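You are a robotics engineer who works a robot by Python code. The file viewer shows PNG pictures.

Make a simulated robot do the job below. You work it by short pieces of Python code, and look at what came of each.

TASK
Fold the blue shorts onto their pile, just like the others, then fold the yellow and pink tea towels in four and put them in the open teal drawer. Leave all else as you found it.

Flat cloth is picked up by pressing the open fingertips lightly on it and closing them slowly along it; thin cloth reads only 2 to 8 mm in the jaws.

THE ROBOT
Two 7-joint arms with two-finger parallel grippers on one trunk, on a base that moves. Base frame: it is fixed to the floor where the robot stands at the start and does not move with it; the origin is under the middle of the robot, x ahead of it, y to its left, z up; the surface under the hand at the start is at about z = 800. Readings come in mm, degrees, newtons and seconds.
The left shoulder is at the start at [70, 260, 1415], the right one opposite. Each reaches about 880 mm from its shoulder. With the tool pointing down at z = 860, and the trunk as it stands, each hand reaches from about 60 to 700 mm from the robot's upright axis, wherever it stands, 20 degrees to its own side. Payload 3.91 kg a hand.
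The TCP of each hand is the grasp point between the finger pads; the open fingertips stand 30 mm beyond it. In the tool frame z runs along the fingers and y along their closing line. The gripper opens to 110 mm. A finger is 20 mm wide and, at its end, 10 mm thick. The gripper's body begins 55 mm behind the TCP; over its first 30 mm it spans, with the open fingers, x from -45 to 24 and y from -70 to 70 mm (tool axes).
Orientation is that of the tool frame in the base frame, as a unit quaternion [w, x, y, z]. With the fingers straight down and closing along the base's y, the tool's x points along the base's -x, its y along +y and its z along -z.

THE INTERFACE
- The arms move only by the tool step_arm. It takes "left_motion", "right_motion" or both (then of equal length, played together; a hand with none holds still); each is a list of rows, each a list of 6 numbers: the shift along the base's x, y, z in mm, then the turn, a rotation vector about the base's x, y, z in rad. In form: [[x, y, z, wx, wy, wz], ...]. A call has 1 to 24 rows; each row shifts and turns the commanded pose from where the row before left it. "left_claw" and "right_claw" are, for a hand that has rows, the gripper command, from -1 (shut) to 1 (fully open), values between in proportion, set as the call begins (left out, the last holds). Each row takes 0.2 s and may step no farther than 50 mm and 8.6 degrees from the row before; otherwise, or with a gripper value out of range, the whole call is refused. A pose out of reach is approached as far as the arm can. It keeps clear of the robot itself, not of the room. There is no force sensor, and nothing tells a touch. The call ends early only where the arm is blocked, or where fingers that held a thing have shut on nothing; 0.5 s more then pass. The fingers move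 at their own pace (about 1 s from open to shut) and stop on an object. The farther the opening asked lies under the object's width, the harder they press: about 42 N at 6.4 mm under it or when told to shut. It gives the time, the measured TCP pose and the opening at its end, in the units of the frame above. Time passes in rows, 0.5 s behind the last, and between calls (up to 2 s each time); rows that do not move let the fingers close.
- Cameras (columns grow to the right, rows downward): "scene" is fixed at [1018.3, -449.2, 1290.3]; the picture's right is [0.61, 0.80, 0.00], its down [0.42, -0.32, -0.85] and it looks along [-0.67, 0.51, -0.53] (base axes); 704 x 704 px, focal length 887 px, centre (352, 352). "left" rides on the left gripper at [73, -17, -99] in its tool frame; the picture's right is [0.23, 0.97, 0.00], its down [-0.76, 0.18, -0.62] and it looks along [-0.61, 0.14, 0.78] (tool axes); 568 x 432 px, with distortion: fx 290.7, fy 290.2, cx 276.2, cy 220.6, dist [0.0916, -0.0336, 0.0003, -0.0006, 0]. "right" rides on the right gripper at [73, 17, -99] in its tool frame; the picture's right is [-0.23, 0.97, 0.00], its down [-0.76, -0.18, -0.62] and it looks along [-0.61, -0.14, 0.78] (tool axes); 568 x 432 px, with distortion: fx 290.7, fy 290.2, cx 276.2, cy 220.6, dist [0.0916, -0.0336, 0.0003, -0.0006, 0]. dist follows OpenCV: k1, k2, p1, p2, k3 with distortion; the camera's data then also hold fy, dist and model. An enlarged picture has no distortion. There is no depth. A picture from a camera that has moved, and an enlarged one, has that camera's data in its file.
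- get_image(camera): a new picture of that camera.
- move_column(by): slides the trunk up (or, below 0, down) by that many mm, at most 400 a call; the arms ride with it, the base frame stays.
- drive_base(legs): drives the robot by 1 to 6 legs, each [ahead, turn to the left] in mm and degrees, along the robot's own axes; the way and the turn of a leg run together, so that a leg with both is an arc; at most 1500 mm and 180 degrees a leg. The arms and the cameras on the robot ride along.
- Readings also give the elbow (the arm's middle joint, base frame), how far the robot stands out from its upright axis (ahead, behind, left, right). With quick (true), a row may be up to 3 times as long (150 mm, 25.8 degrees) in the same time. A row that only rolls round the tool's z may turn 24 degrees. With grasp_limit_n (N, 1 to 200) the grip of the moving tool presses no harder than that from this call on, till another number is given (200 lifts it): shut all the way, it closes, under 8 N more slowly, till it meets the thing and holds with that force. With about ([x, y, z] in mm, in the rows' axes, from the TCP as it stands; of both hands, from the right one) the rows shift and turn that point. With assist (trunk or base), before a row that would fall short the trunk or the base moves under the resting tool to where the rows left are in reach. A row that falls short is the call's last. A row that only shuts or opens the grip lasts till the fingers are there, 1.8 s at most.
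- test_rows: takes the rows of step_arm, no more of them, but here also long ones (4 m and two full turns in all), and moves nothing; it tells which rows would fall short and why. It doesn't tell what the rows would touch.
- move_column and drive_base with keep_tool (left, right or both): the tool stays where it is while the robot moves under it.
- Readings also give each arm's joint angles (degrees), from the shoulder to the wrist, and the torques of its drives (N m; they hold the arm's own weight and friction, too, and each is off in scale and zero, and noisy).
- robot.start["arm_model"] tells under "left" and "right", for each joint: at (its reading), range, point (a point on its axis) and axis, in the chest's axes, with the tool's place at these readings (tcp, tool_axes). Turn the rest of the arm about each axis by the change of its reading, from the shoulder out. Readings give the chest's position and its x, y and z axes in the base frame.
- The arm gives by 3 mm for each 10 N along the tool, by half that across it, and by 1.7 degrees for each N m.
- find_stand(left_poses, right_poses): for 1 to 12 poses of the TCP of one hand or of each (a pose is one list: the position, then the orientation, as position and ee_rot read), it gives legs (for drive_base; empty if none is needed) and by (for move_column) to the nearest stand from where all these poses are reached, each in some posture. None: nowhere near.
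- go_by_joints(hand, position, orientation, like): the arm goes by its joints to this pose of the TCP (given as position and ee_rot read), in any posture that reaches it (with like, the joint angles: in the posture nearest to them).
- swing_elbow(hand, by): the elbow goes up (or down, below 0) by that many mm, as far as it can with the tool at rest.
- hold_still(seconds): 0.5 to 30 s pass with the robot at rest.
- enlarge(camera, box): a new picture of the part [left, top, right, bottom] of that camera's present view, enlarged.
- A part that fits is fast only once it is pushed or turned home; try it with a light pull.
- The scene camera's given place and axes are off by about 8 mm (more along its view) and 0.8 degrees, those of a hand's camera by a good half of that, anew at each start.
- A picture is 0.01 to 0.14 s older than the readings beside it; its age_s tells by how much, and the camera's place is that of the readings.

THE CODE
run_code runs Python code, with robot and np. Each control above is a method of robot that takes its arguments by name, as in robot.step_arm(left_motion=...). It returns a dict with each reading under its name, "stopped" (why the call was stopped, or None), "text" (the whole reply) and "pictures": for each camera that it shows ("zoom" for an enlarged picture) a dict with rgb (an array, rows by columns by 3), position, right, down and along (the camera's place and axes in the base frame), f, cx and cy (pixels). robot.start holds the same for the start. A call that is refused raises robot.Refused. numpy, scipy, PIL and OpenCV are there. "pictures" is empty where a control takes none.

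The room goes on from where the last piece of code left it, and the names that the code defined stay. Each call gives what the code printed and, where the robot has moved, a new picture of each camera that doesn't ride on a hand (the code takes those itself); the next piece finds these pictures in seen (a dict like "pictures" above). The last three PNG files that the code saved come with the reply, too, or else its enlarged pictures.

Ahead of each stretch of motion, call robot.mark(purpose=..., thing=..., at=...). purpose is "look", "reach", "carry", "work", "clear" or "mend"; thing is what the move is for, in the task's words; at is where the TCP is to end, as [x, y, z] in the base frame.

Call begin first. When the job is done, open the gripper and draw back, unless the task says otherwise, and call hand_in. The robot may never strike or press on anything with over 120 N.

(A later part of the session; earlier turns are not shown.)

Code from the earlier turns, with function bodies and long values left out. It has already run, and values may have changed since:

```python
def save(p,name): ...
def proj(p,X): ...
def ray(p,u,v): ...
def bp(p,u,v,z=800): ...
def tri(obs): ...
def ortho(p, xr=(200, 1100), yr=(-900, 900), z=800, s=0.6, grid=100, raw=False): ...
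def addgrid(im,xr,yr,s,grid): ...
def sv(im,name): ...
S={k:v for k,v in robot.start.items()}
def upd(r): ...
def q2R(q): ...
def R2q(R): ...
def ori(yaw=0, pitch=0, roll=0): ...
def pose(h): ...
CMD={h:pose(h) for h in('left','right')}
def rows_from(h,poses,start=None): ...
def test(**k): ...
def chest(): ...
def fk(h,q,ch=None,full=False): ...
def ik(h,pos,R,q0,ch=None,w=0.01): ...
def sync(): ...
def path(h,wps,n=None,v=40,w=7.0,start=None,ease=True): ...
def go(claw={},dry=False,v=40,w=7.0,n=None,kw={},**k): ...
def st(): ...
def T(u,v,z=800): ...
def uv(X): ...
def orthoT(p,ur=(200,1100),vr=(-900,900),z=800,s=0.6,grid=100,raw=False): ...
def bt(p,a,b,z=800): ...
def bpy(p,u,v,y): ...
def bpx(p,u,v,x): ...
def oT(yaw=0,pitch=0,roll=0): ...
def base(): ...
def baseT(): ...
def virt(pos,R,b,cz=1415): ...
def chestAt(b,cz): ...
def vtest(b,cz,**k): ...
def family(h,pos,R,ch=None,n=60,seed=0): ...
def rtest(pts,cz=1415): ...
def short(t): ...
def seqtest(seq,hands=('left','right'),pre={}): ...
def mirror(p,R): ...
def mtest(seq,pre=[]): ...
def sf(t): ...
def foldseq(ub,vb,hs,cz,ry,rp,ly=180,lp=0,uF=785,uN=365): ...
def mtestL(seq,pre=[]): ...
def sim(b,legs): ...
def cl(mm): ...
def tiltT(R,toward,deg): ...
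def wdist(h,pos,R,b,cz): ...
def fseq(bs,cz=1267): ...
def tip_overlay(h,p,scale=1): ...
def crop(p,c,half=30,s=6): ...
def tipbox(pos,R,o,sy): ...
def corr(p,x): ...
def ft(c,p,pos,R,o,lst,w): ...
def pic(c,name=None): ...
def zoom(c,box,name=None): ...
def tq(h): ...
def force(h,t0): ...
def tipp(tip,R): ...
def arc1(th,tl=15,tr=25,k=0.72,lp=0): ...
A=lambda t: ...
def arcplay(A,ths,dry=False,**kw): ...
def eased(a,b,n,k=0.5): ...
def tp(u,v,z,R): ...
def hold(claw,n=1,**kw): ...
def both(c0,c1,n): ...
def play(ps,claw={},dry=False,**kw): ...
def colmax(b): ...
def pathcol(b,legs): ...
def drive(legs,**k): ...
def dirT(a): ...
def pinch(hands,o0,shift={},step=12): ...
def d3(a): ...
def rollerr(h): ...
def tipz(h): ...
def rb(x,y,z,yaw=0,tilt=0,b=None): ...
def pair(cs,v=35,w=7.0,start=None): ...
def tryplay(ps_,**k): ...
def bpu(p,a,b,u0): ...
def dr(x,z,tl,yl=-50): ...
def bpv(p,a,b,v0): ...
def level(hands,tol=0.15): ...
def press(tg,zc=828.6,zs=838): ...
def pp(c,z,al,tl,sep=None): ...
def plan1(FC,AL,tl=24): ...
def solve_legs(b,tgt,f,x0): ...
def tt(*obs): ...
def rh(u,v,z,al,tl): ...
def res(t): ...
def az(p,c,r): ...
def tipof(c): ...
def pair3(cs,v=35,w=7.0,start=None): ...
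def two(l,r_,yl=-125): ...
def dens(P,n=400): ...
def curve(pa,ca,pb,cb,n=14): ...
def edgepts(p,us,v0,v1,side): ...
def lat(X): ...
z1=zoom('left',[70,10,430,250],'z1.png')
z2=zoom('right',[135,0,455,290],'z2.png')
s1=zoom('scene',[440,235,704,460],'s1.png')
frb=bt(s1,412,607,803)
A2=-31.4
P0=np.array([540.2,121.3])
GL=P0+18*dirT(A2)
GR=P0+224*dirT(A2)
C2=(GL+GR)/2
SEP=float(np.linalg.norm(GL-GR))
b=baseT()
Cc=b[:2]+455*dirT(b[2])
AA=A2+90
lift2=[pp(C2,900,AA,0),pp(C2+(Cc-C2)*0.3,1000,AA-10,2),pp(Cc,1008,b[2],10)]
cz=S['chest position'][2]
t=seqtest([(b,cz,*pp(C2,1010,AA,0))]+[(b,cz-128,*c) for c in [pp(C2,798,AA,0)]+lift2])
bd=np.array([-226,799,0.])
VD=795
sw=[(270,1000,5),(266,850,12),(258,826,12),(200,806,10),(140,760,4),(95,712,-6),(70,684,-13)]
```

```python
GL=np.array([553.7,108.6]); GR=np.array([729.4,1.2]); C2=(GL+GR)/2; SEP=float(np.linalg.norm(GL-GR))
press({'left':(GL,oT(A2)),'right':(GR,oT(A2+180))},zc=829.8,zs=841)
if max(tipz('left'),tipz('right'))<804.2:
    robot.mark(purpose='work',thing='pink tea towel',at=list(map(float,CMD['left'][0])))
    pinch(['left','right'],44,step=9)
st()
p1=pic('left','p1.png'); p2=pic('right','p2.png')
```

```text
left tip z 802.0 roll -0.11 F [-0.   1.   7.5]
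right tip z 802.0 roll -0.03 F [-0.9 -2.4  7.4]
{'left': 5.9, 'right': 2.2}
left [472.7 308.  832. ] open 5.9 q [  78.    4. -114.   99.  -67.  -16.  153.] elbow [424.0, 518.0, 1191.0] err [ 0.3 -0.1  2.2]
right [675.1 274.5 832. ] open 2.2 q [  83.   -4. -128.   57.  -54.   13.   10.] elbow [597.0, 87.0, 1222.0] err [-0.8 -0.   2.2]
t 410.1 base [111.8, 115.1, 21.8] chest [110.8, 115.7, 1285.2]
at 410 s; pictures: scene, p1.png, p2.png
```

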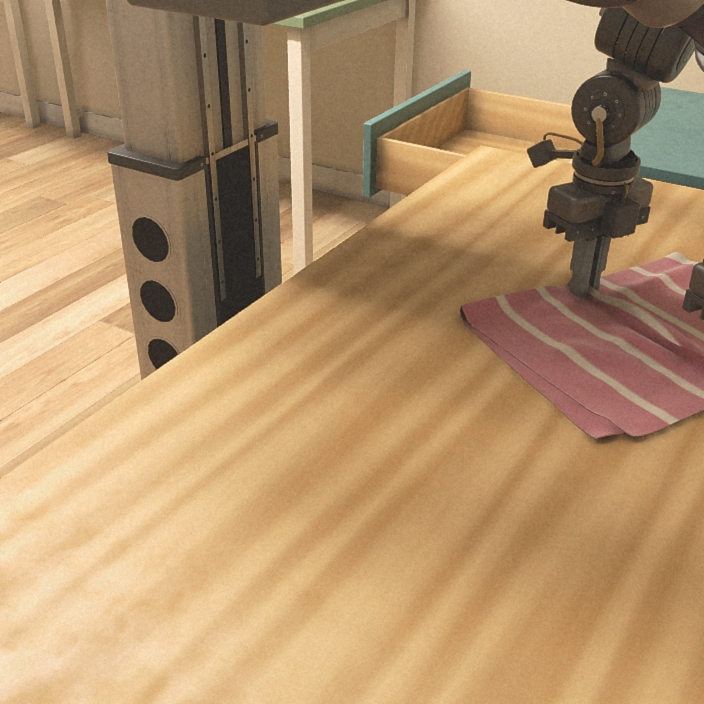

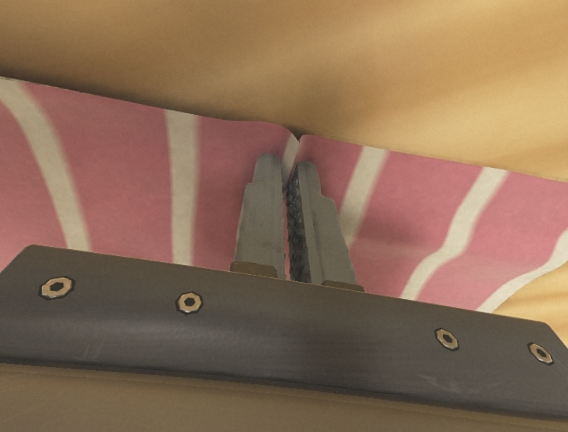

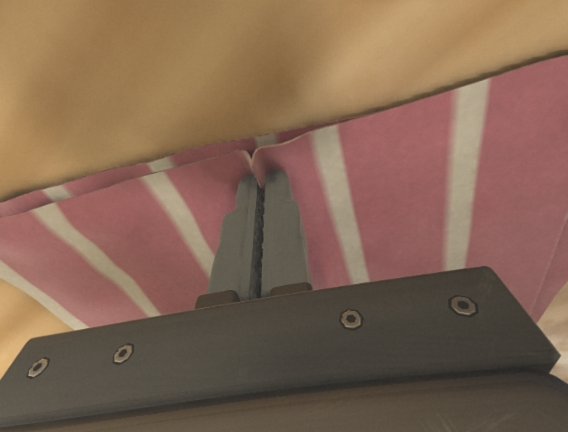

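```python
robot.mark(purpose='mend',thing='pink tea towel',at=list(map(float,CMD['right'][0])))
for o in (20,32,42): hold({'right':cl(o)},n=1)
st()
p2=pic('right','p2.png'); z2=zoom('right',[150,90,380,260],'z2.png')
```

```text
left [472.7 308.  832. ] open 5.9 q [  78.    4. -114.   99.  -67.  -16.  153.] elbow [424.0, 518.0, 1192.0] err [ 0.3 -0.1  2.2]
right [675.4 275.  832. ] open 41.1 q [  83.   -4. -128.   58.  -54.   12.   10.] elbow [597.0, 86.0, 1222.0] err [-0.5  0.5  2.2]
t 412.1 base [111.8, 115.1, 21.8] chest [110.9, 116.0, 1285.2]
at 412 s; pictures: scene, p2.png, z2.png
```

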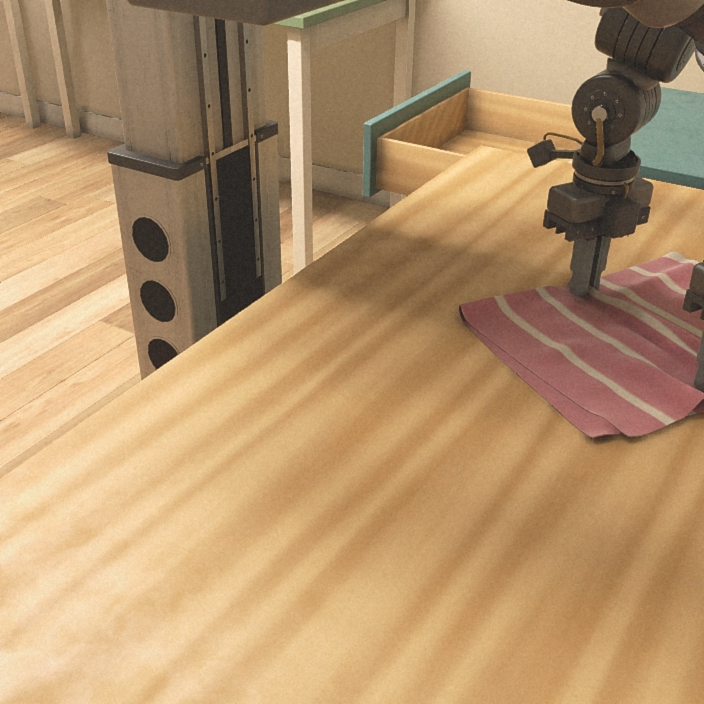

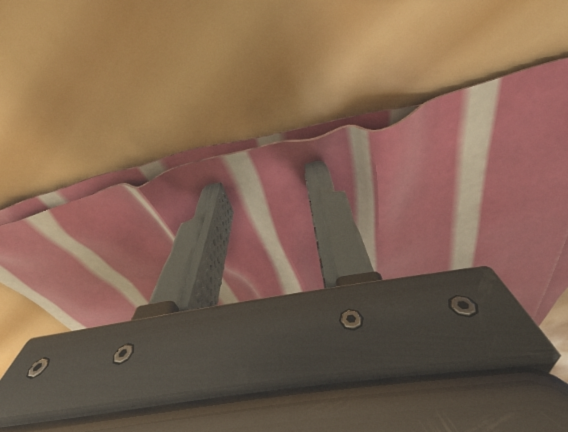

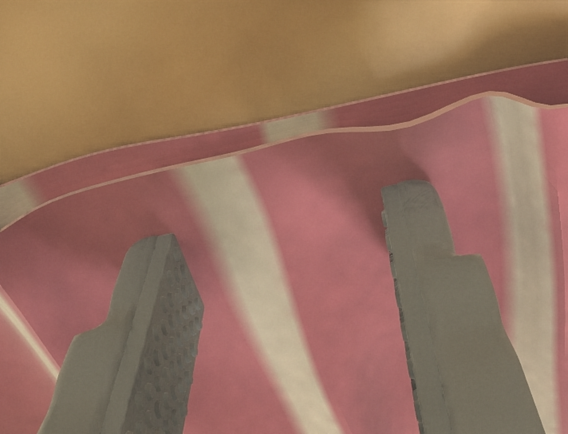

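```python
t0=tq('right'); p,R=CMD['right']
go(right=[(p+np.array([0,0,-4.2]),R)],n=2)
print('tip',tipz('right'),'roll',rollerr('right'),'dF',force('right',t0))
for o in (33,24): hold({'right':cl(o)},n=1)
st()
p2=pic('right','p2.png'); z2=zoom('right',[150,90,380,260],'z2.png')
```

```text
tip 801.8 roll -0.03 dF [ 1.1 -1.3  8.2]
left [472.5 307.9 832.1] open 5.9 q [  78.    4. -114.   98.  -67.  -16.  153.] elbow [424.0, 518.0, 1191.0] err [ 0.1 -0.2  2.3]
right [675.7 275.6 831.8] open 21.8 q [  83.   -5. -128.   56.  -55.   13.    9.] elbow [596.0, 89.0, 1220.0] err [-0.2  1.1  6.2]
t 414.5 base [111.7, 115.1, 21.8] chest [109.8, 115.4, 1285.2]
at 415 s; pictures: scene, p2.png, z2.png
```

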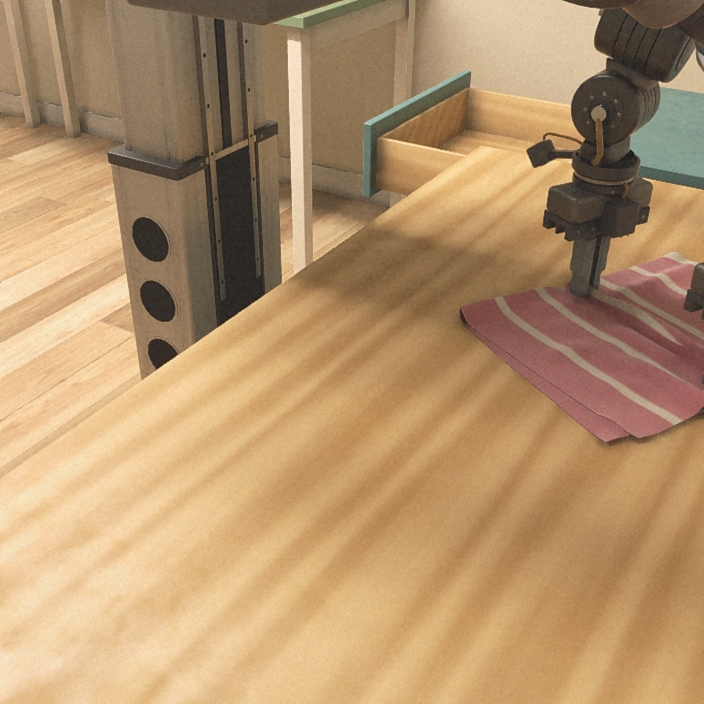

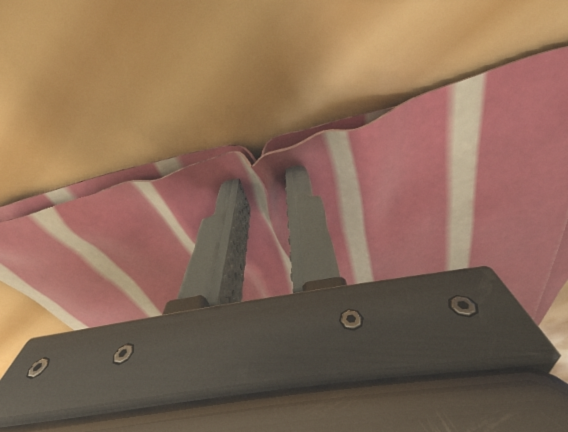

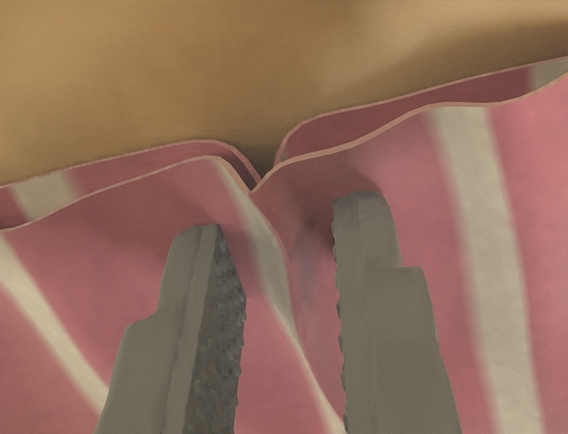

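```python
hold({'right':cl(15)},n=1); hold({'right':-1},n=2); print(S['left_opening'],S['right_opening'])
p2=pic('right','p2.png')
if S['right_opening']>2.9:
    sync(); b=baseT(); Cc=b[:2]+455*dirT(b[2]); AA=A2+90
    lift2=[pp(C2,900,AA,0),pp(C2+(Cc-C2)*0.3,1000,AA-10,2),pp(Cc,1008,b[2],10)]
    robot.mark(purpose='work',thing='pink tea towel',at=list(map(float,lift2[-1][0][0])))
    print(tryplay(pair(lift2,v=24,w=6))); st()
    p1=pic('left','p1.png'); s1=zoom('scene',[480,60,704,380],'s1.png')
```

```text
5.9 5.5
TEST 19 every row is in reach
True
left [ 491.7  377.7 1033.9] open 3.3 q [ 108.   13. -112.  122.  -70.   -4.  107.] elbow [397.0, 568.0, 1388.0] err [ 0.3  0.3 -3.6]
right [ 568.1  184.8 1030.7] open 3.3 q [ 107.   14. -111.  122.  -69.   -4.  105.] elbow [632.0, -25.0, 1381.0] err [ 0.4 -1.4 -6.8]
t 425.2 base [111.8, 115.1, 21.8] chest [112.4, 116.1, 1285.0]
at 427 s; pictures: scene, p2.png, p1.png, s1.png
```

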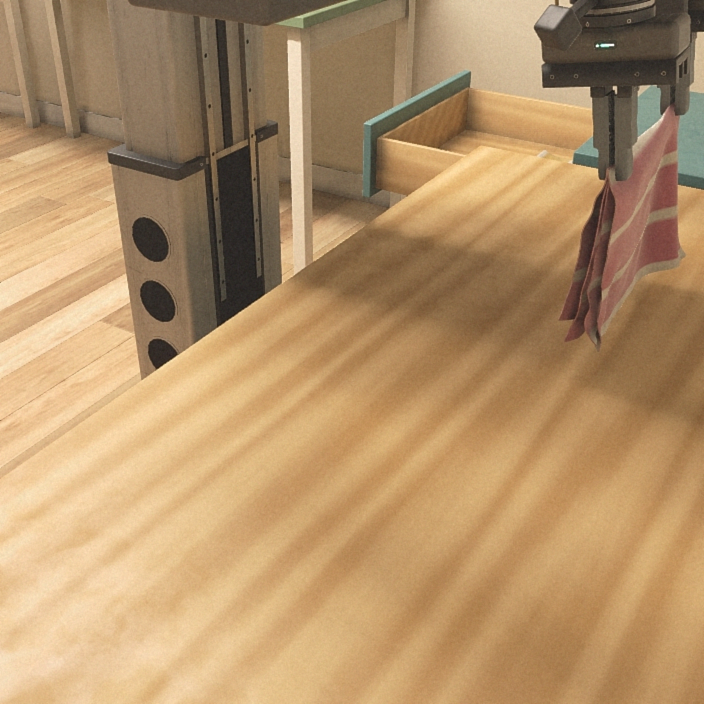

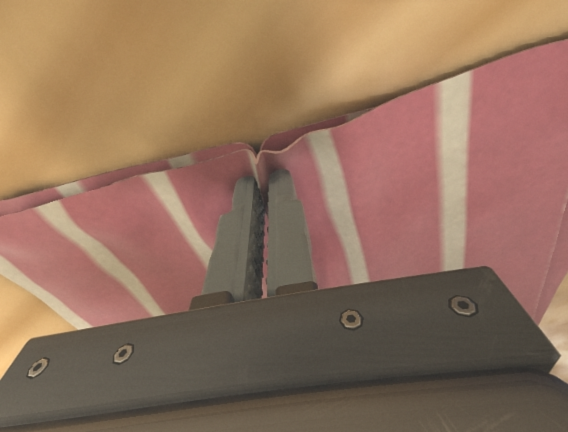

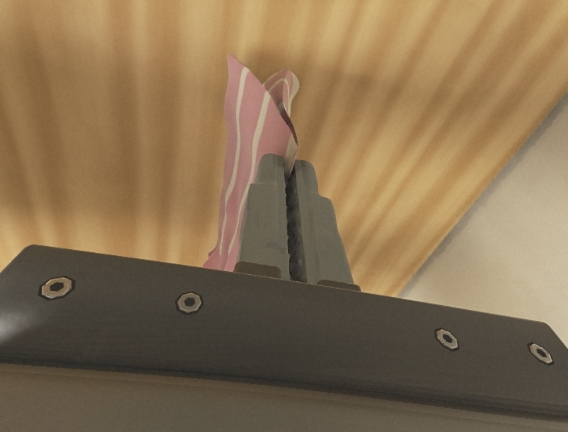

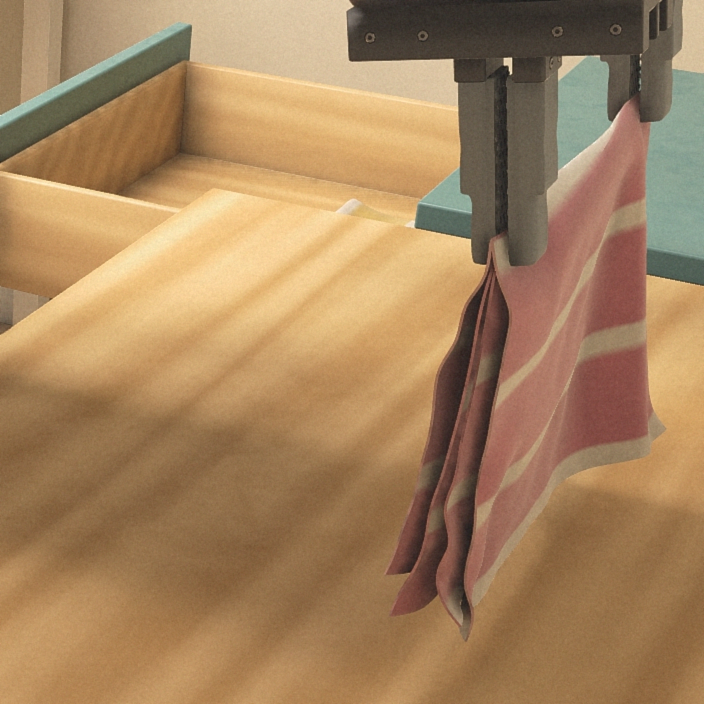

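```python
sync(); b=baseT()
legs=solve_legs(b,(-245,790),lambda x:[[-290,66-b[2]],[330,x[0]],[x[1],0],[0,-66-x[0]]],[42,560])
bb=b; dm=1e9
for a,t_ in legs:
    for f in np.linspace(0,1,20):
        q=sim(bb,[[a*f,t_*f]]); dm=min(dm,np.hypot(q[0]-275,q[1]-470))
    bb=sim(bb,[[a,t_]]); print(np.round(bb))
print(np.round(legs).tolist(),pathcol(b,legs),round(dm))
if dm>340 and 66+legs[1][1]<109:
    robot.mark(purpose='carry',thing='pink tea towel',at=list(map(float,T(215,795,1035))))
    drive(legs); st()
    p1=pic('left','p1.png'); p2=pic('right','p2.png')
```

```text
[-83. -84.  66.]
[-66. 238. 108.]
[-245.  790.  108.]
[-245.  790.    0.]
[[-290.0, 66.0], [330.0, 42.0], [580.0, 0.0], [0.0, -108.0]] (array([-245.,  790.,    0.]), 95) 396
base [-2.679e+02  7.871e+02  7.000e-01]
left [-172.1  899.5 1033.7] open 3.7 q [ 108.   13. -112.  122.  -70.   -4.  107.] elbow [-272.0, 1088.0, 1388.0] err [0. 0. 0.]
right [ -91.6  708.7 1030.5] open 3.3 q [ 106.   14. -111.  122.  -70.   -5.  106.] elbow [-22.0, 501.0, 1380.0] err [0. 0. 0.]
t 440.8 base [-543.8, 628.9, 22.8] chest [-545.5, 628.8, 1285.0]
at 441 s; pictures: scene, p1.png, p2.png
```

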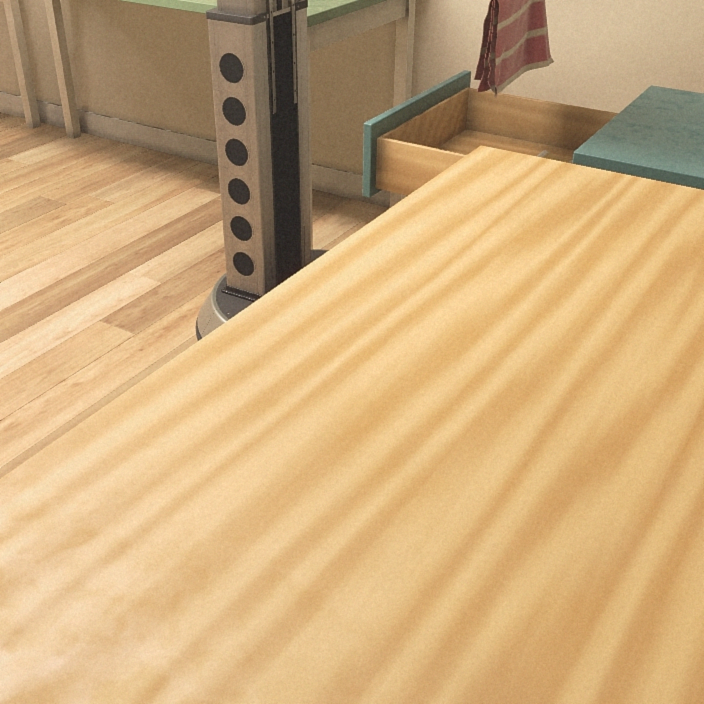

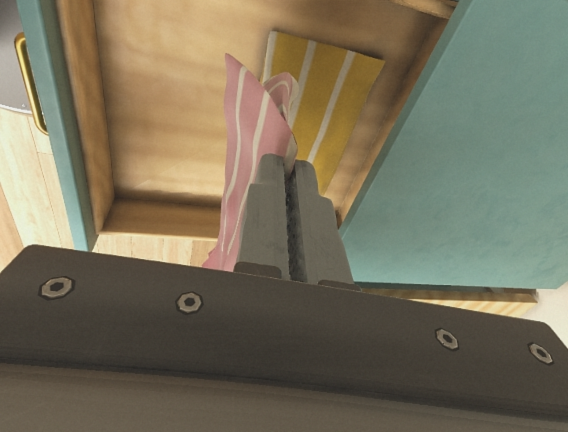

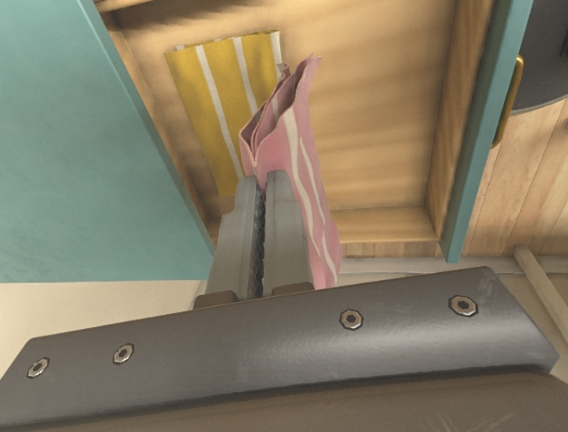

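```python
sv(np.hstack([orthoT(p,(-40,480),(570,1030),652,1.25,50) for p in (p1,p2)]),'oa.png')
z1=zoom('left',[190,30,330,180],'z1.png'); s1=zoom('scene',[455,0,575,120],'s1.png')
z2=zoom('right',[220,35,350,185])
print(uv(tipof(pose('left'))).round(1),uv(tipof(pose('right'))).round(1))
print('yellow',bt(p1,273,31,660),bt(p1,384,59,656),bt(p2,279,31,660),bt(p2,165,53,656))
print('floor front',bt(p1,114,200,651),bt(p1,97,30,651),bt(p2,424,207,651),bt(p2,455,20,651))
print('panel top inner',bt(p1,88,250,765),bt(p1,45,30,765),bt(p2,447,260,765),bt(p2,508,20,765))
```

```text
[ 183.4  898.5 1004.2] [ 186.4  691.7 1000.9]
yellow [232.8 917.1 660. ] [408.7 919.3 656. ] [228.  669.9 660. ] [402.5 666.4 656. ]
floor front [ 14.6 601.  651. ] [ 19.5 864.3 651. ] [ 17.1 996.9 651. ] [ 14.1 704.2 651. ]
panel top inner [  3.6 589.1 765. ] [  6.3 878.  765. ] [   4.6 1017.   765. ] [  2.1 690.8 765. ]
at 441 s; pictures: oa.png, z1.png, s1.png
```

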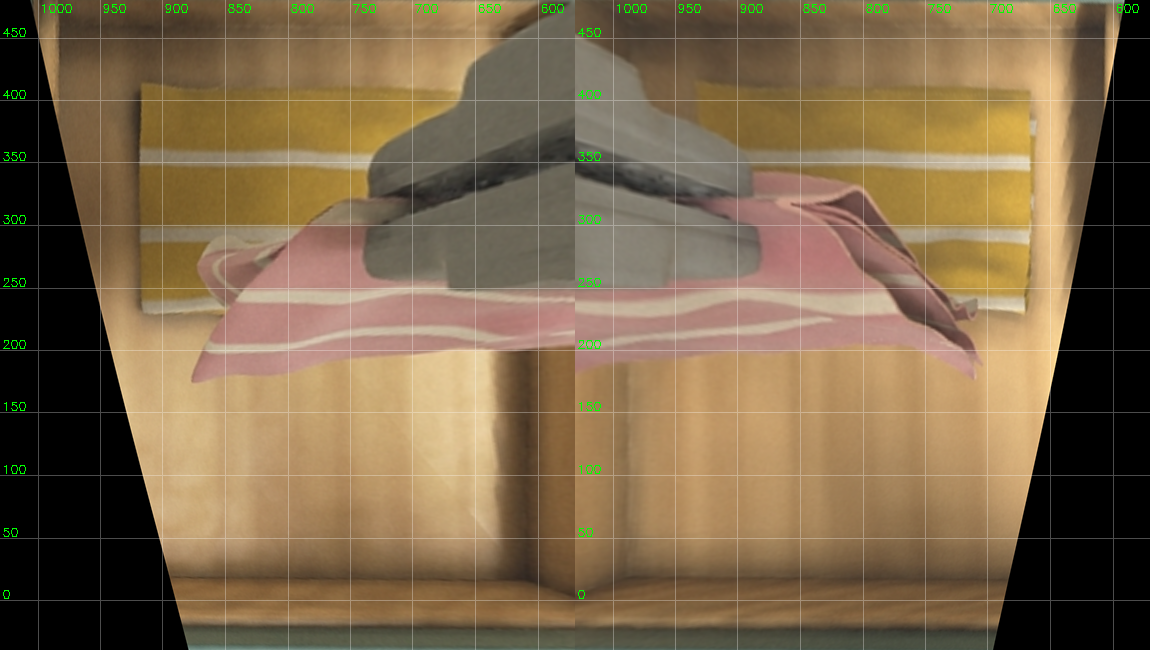

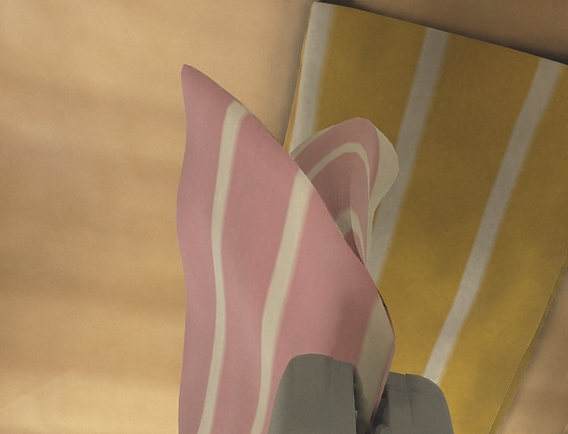

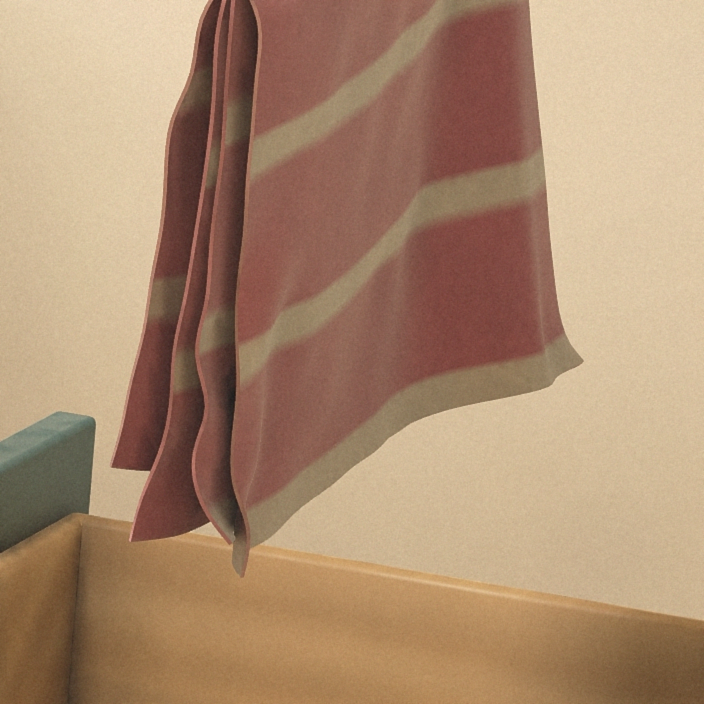

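```python
VD=796
sw=[(250,930,16),(284,858,18),(276,838,18),(218,816,18),(160,790,14),(115,745,6),(84,706,-2),(69,686,-8)]
ps=pair([pp((u,VD),z,0,tl) for u,z,tl in sw],v=20,w=5)
robot.mark(purpose='carry',thing='pink tea towel',at=list(map(float,ps['left'][-1][0])))
print(tryplay(ps)); st()
p1=pic('left','p1.png'); p2=pic('right','p2.png')
```

```text
TEST 25 every row is in reach
True
left [-269.9  860.8  715.4] open 3.7 q [  66.    9. -124.   92.  -54.  -17.   81.] elbow [-286.0, 1060.0, 1115.0] err [-0.2  0.1 -0.3]
right [-192.5  670.   715.7] open 3.3 q [  67.    8. -126.   92.  -52.  -16.   85.] elbow [-56.0, 525.0, 1120.0] err [-0.1  0.2 -0. ]
t 447.1 base [-543.8, 628.9, 22.9] chest [-545.6, 628.8, 1285.2]
at 447 s; pictures: scene, p1.png, p2.png
```

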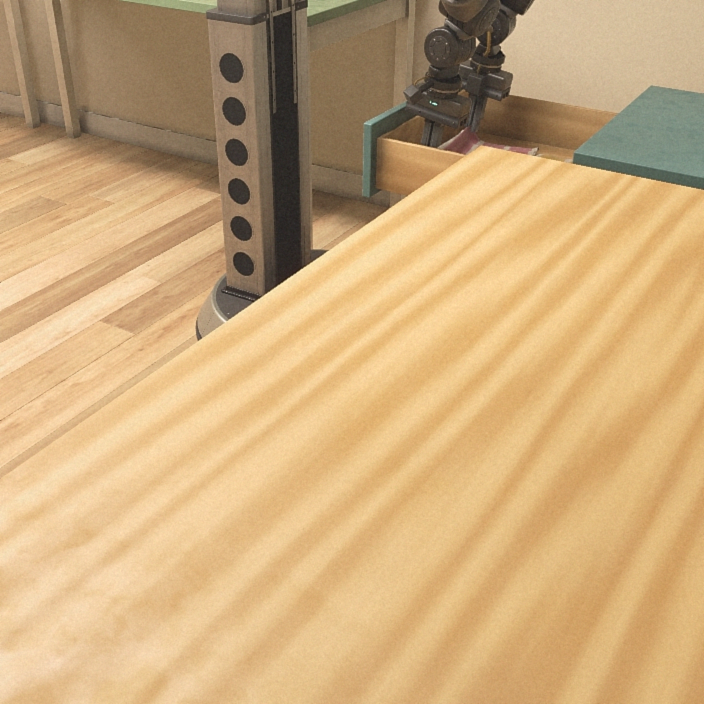

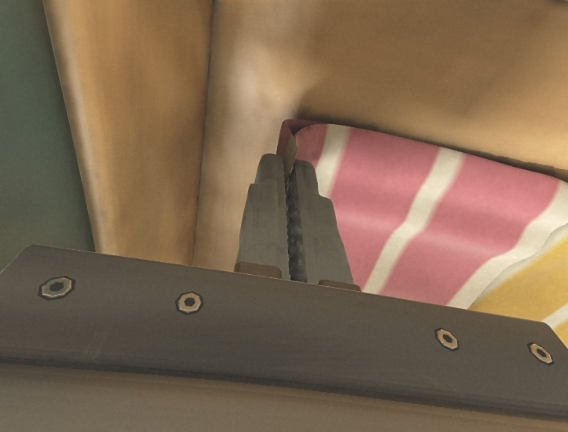

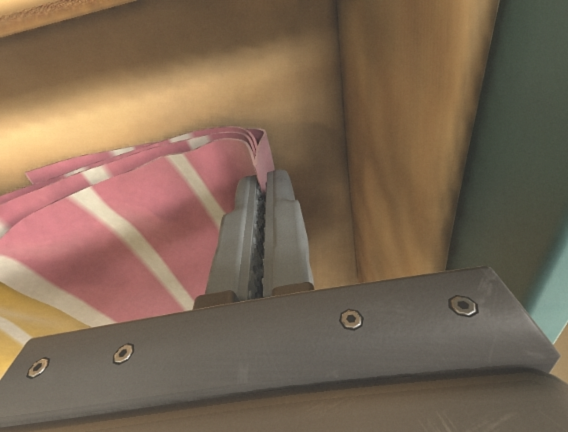

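```python
sv(np.hstack([orthoT(p,(0,330),(620,980),657,1.6,50) for p in (p1,p2)]),'oa.png')
print(uv(tipof(pose('left'))).round(1),uv(tipof(pose('right'))).round(1))
```

```text
[ 68.8 899.1 685.7] [ 68.9 693.3 686. ]
at 447 s; pictures: oa.png
```

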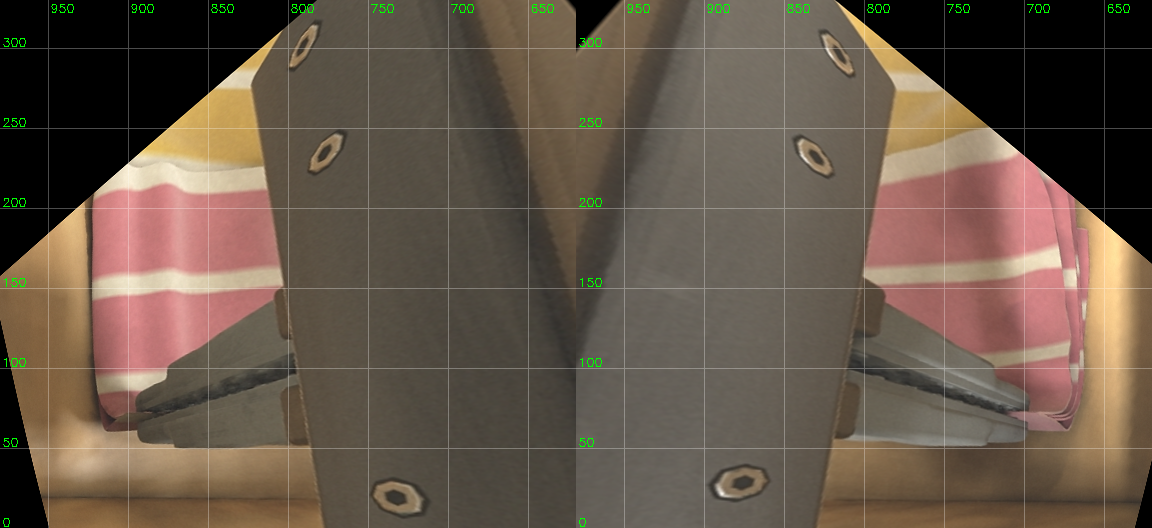

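```python
e=pp((54,VD),685,0,-8)
robot.mark(purpose='carry',thing='pink tea towel',at=list(map(float,e[0][0])))
go(left=[e[0]],right=[e[1]],n=2)
u1=pp((58,VD),730,0,-8); u2=pp((90,VD),860,0,-2,sep=250); u3=pp((120,VD),930,0,0,sep=300)
mv=dict(left=[u1[0],u2[0],u3[0]],right=[u1[1],u2[1],u3[1]])
r=go(dry=True,**mv)
if 'short' not in r['text']:
    robot.mark(purpose='clear',thing='pink tea towel',at=list(map(float,u3[0][0])))
    hold({'left':cl(20),'right':cl(20)},n=2)
    go(v=28,**mv); st()
p1=pic('left','p1.png'); p2=pic('right','p2.png')
sv(np.hstack([orthoT(p,(-20,460),(600,1000),657,1.5,50) for p in (p1,p2)]),'oa.png')
```

```text
TEST 7 every row is in reach
left [-244.1  922.2  959.8] open 19.6 q [  95.   21. -112.  126.  -70.   -8.  102.] elbow [-291.0, 1137.0, 1307.0] err [-0.1  0.4 -0.2]
right [-131.8  644.3  959.7] open 20.4 q [  97.   19. -115.  127.  -68.   -8.  106.] elbow [-6.0, 471.0, 1318.0] err [-0.5  0.5 -0.3]
t 451.4 base [-543.8, 628.9, 22.9] chest [-545.5, 628.8, 1284.7]
at 451 s; pictures: scene, p1.png, p2.png, oa.png
```

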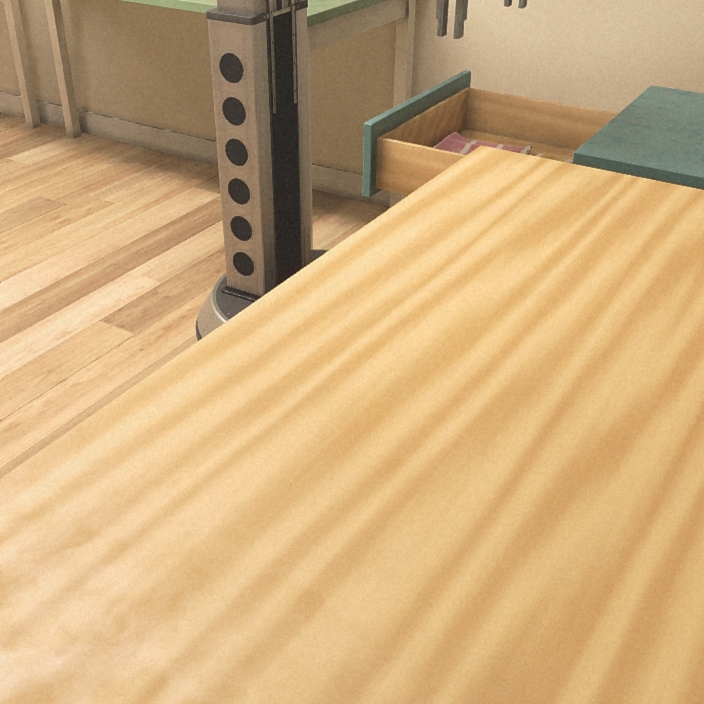

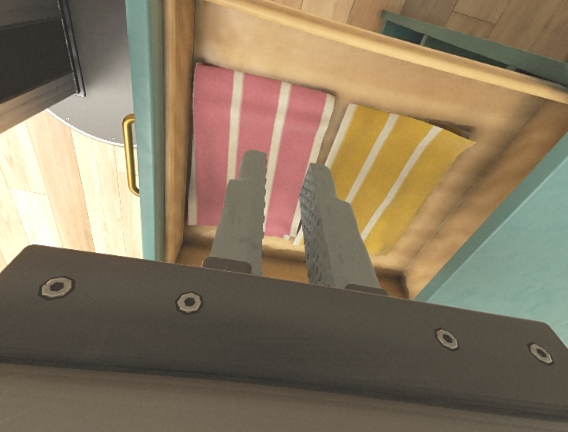

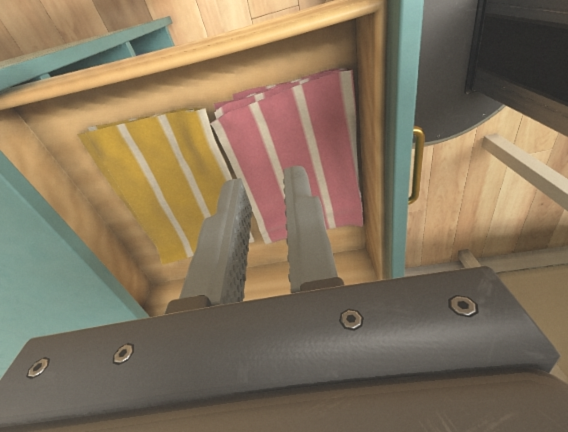

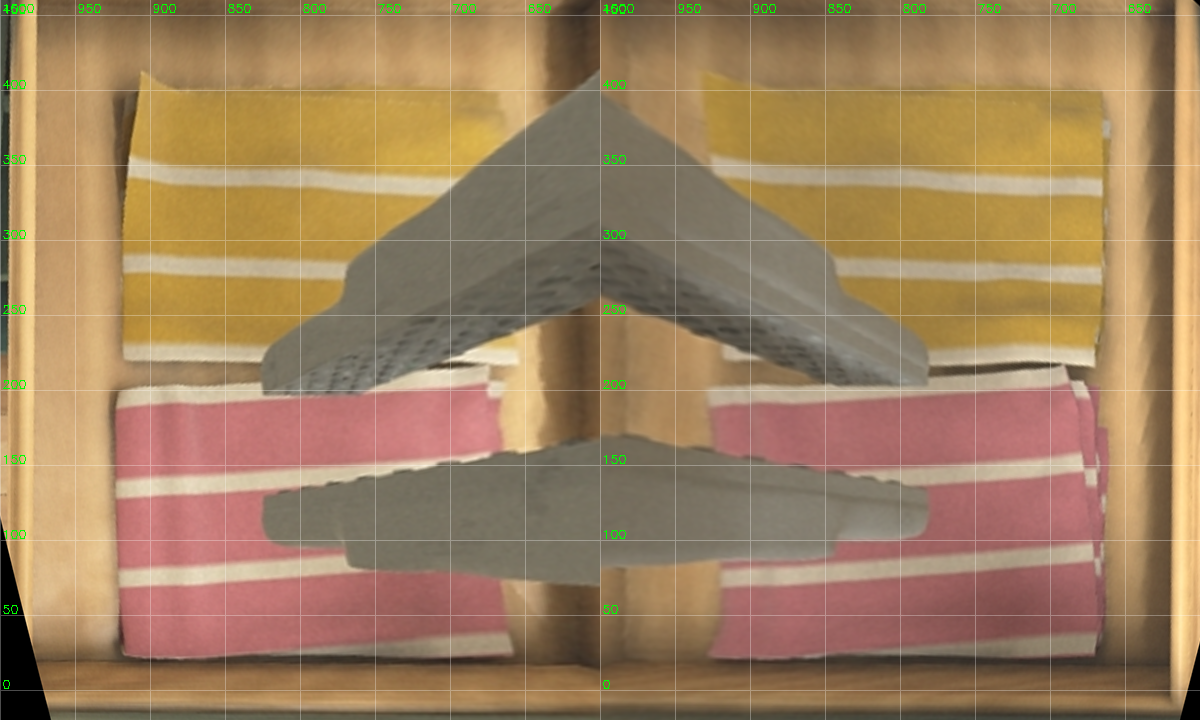

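```python
z1=zoom('left',[320,80,500,220],'z1.png'); z2=zoom('right',[190,55,375,195],'z2.png'); z3=zoom('left',[175,50,345,180],'z3.png')
tt((p1,475,141),(p2,162,264)); tt((p1,195,62),(p2,362,226)); tt((p1,188,225),(p2,351,70)); tt((p1,291,236),(p2,210,121))
```

```text
[394.6 912.9 678.4] [[np.float64(0.3), np.float64(0.1)], [np.float64(0.2), np.float64(-0.1)]]
[ 24.4 920.2 665.9] [[np.float64(0.1), np.float64(0.0)], [np.float64(0.1), np.float64(0.0)]]
[ 26.7 667.8 669.2] [[np.float64(-0.3), np.float64(-0.0)], [np.float64(-0.4), np.float64(0.1)]]
[208.6 684.1 669.8] [[np.float64(1.6), np.float64(0.7)], [np.float64(2.3), np.float64(-0.7)]]
at 451 s; pictures: z1.png, z2.png, z3.png
```

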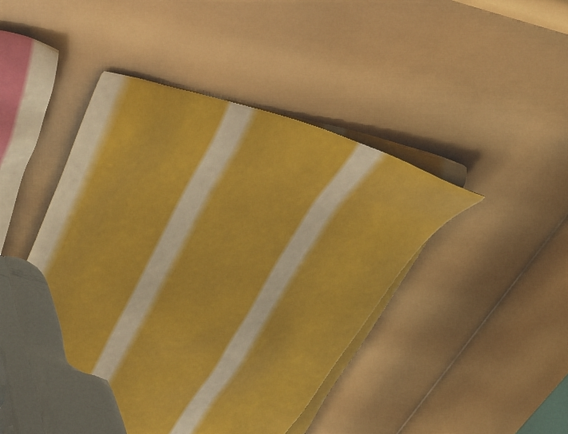

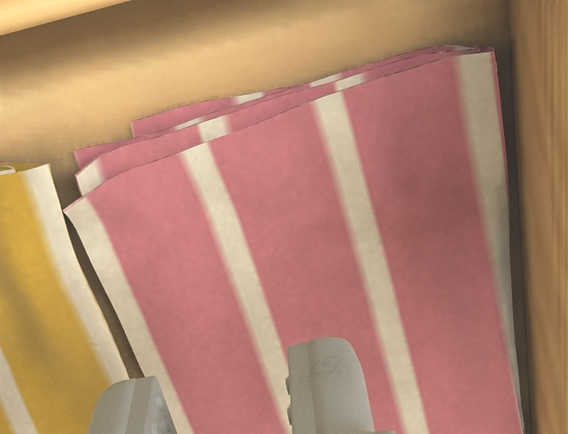

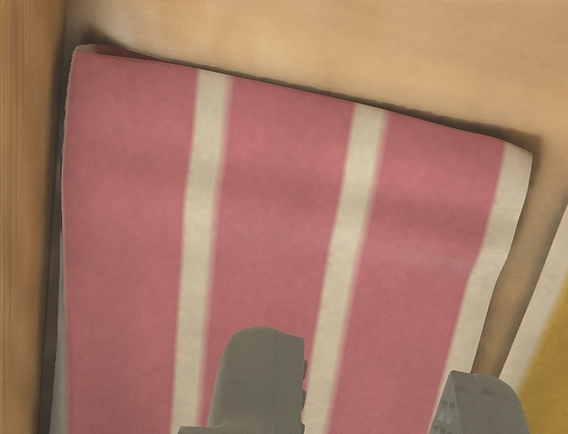

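```python
f=pp((70,VD),1020,0,0,sep=380)
r=go(dry=True,left=[f[0]],right=[f[1]])
if 'short' not in r['text']:
    robot.mark(purpose='clear',thing='pink tea towel',at=list(map(float,f[0][0])))
    go(left=[f[0]],right=[f[1]],claw={'left':1,'right':1},n=5); st()
p1=pic('left','p1.png'); p2=pic('right','p2.png')
sv(np.hstack([orthoT(p,(-20,460),(600,1000),660,1.5,50) for p in (p1,p2)]),'oa.png')
```

```text
TEST 3 right X: row 3 (row 3: joint 4 at its end; short by 7.0 mm and 0.0 degrees; another posture of the arm reaches the last pose
at 451 s; pictures: scene, p1.png, p2.png, oa.png
```

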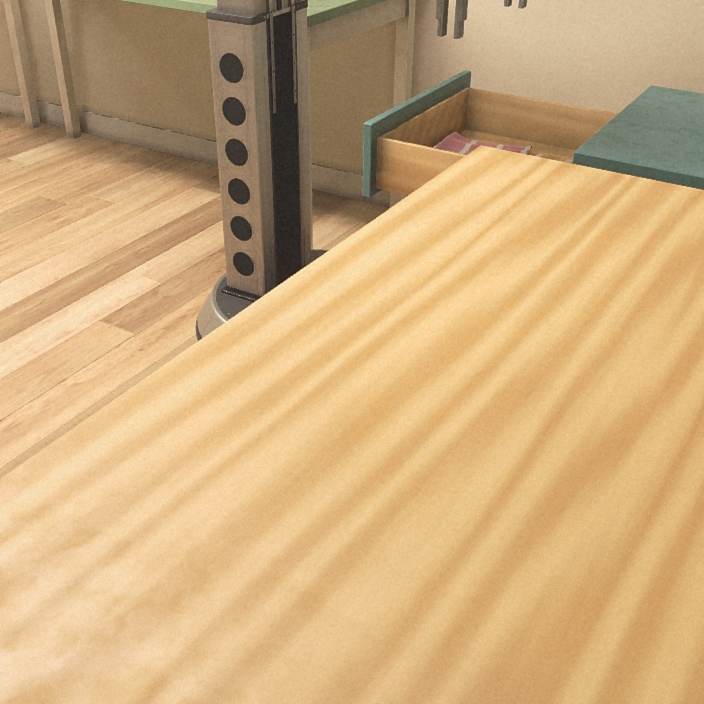

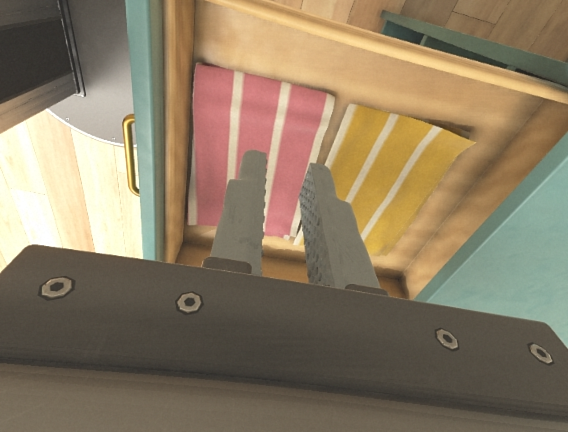

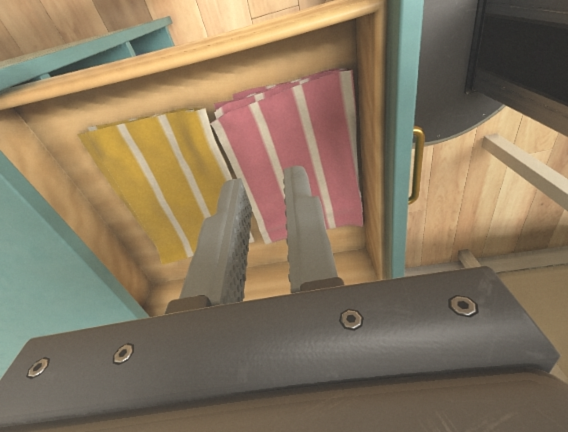

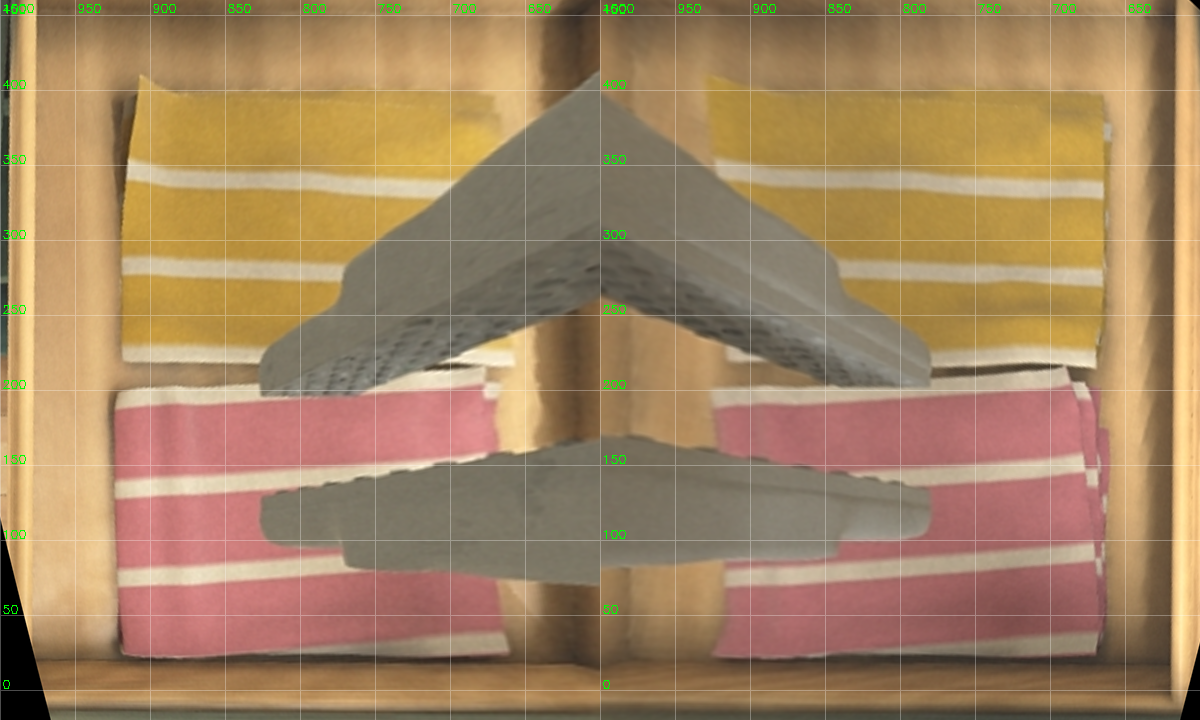

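```python
f=pp((115,VD),1005,0,0,sep=360)
r=go(dry=True,left=[f[0]],right=[f[1]])
if 'short' not in r['text']:
    robot.mark(purpose='clear',thing='pink tea towel',at=list(map(float,f[0][0])))
    go(left=[f[0]],right=[f[1]],claw={'left':1,'right':1},n=5); st()
p1=pic('left','p1.png'); p2=pic('right','p2.png')
sv(np.hstack([orthoT(p,(-20,460),(600,1000),660,1.5,50) for p in (p1,p2)]),'oa.png')
```

```text
TEST 3 every row is in reach
left [-260.6  948.5 1034.8] open 109.9 q [ 109.   26. -113.  134.  -68.    2.  105.] elbow [-327.0, 1157.0, 1387.0] err [-0.7  0.7 -0.2]
right [-125.4  614.8 1034.5] open 109.9 q [ 108.   25. -112.  135.  -69.    2.  108.] elbow [-14.0, 426.0, 1385.0] err [-0.7  0.7 -0.5]
t 453.0 base [-543.8, 628.9, 22.9] chest [-545.7, 629.0, 1285.7]
at 453 s; pictures: scene, p1.png, p2.png, oa.png
```

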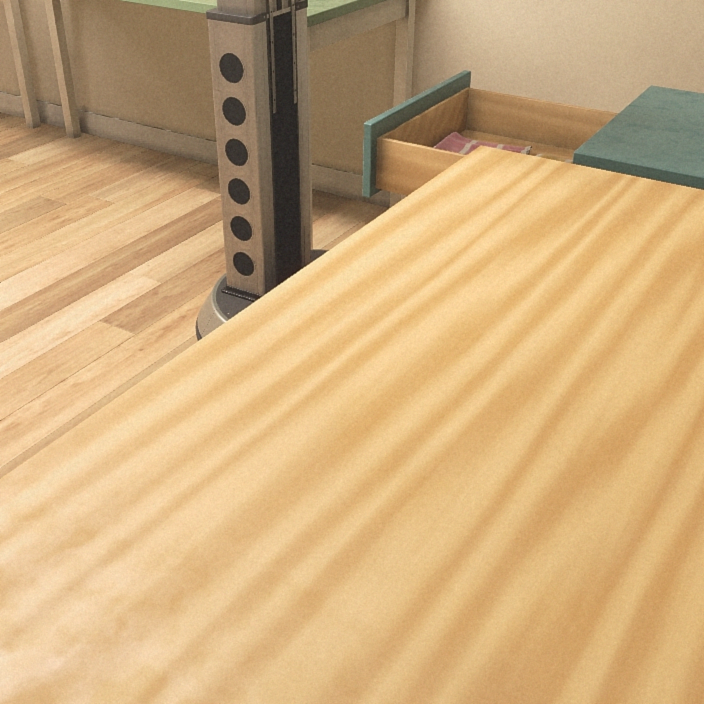

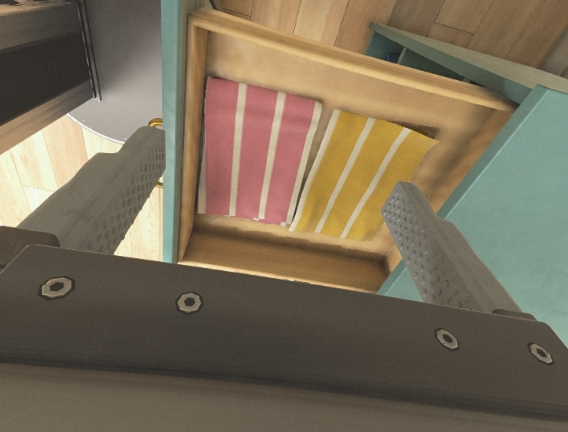

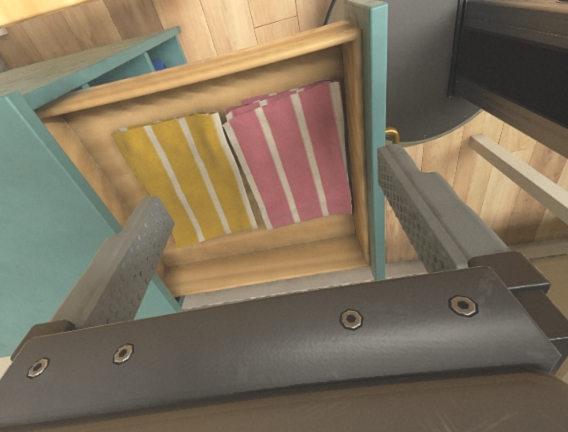

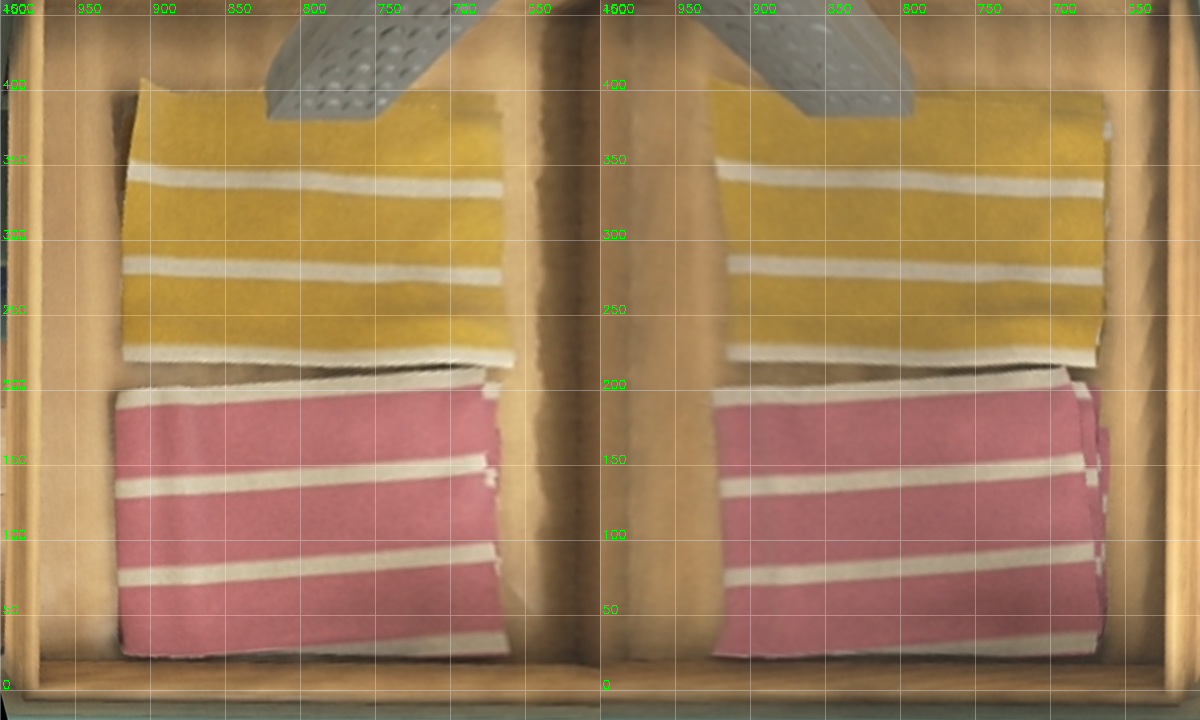

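Request:
hand_in()

```text
Handed in.
```

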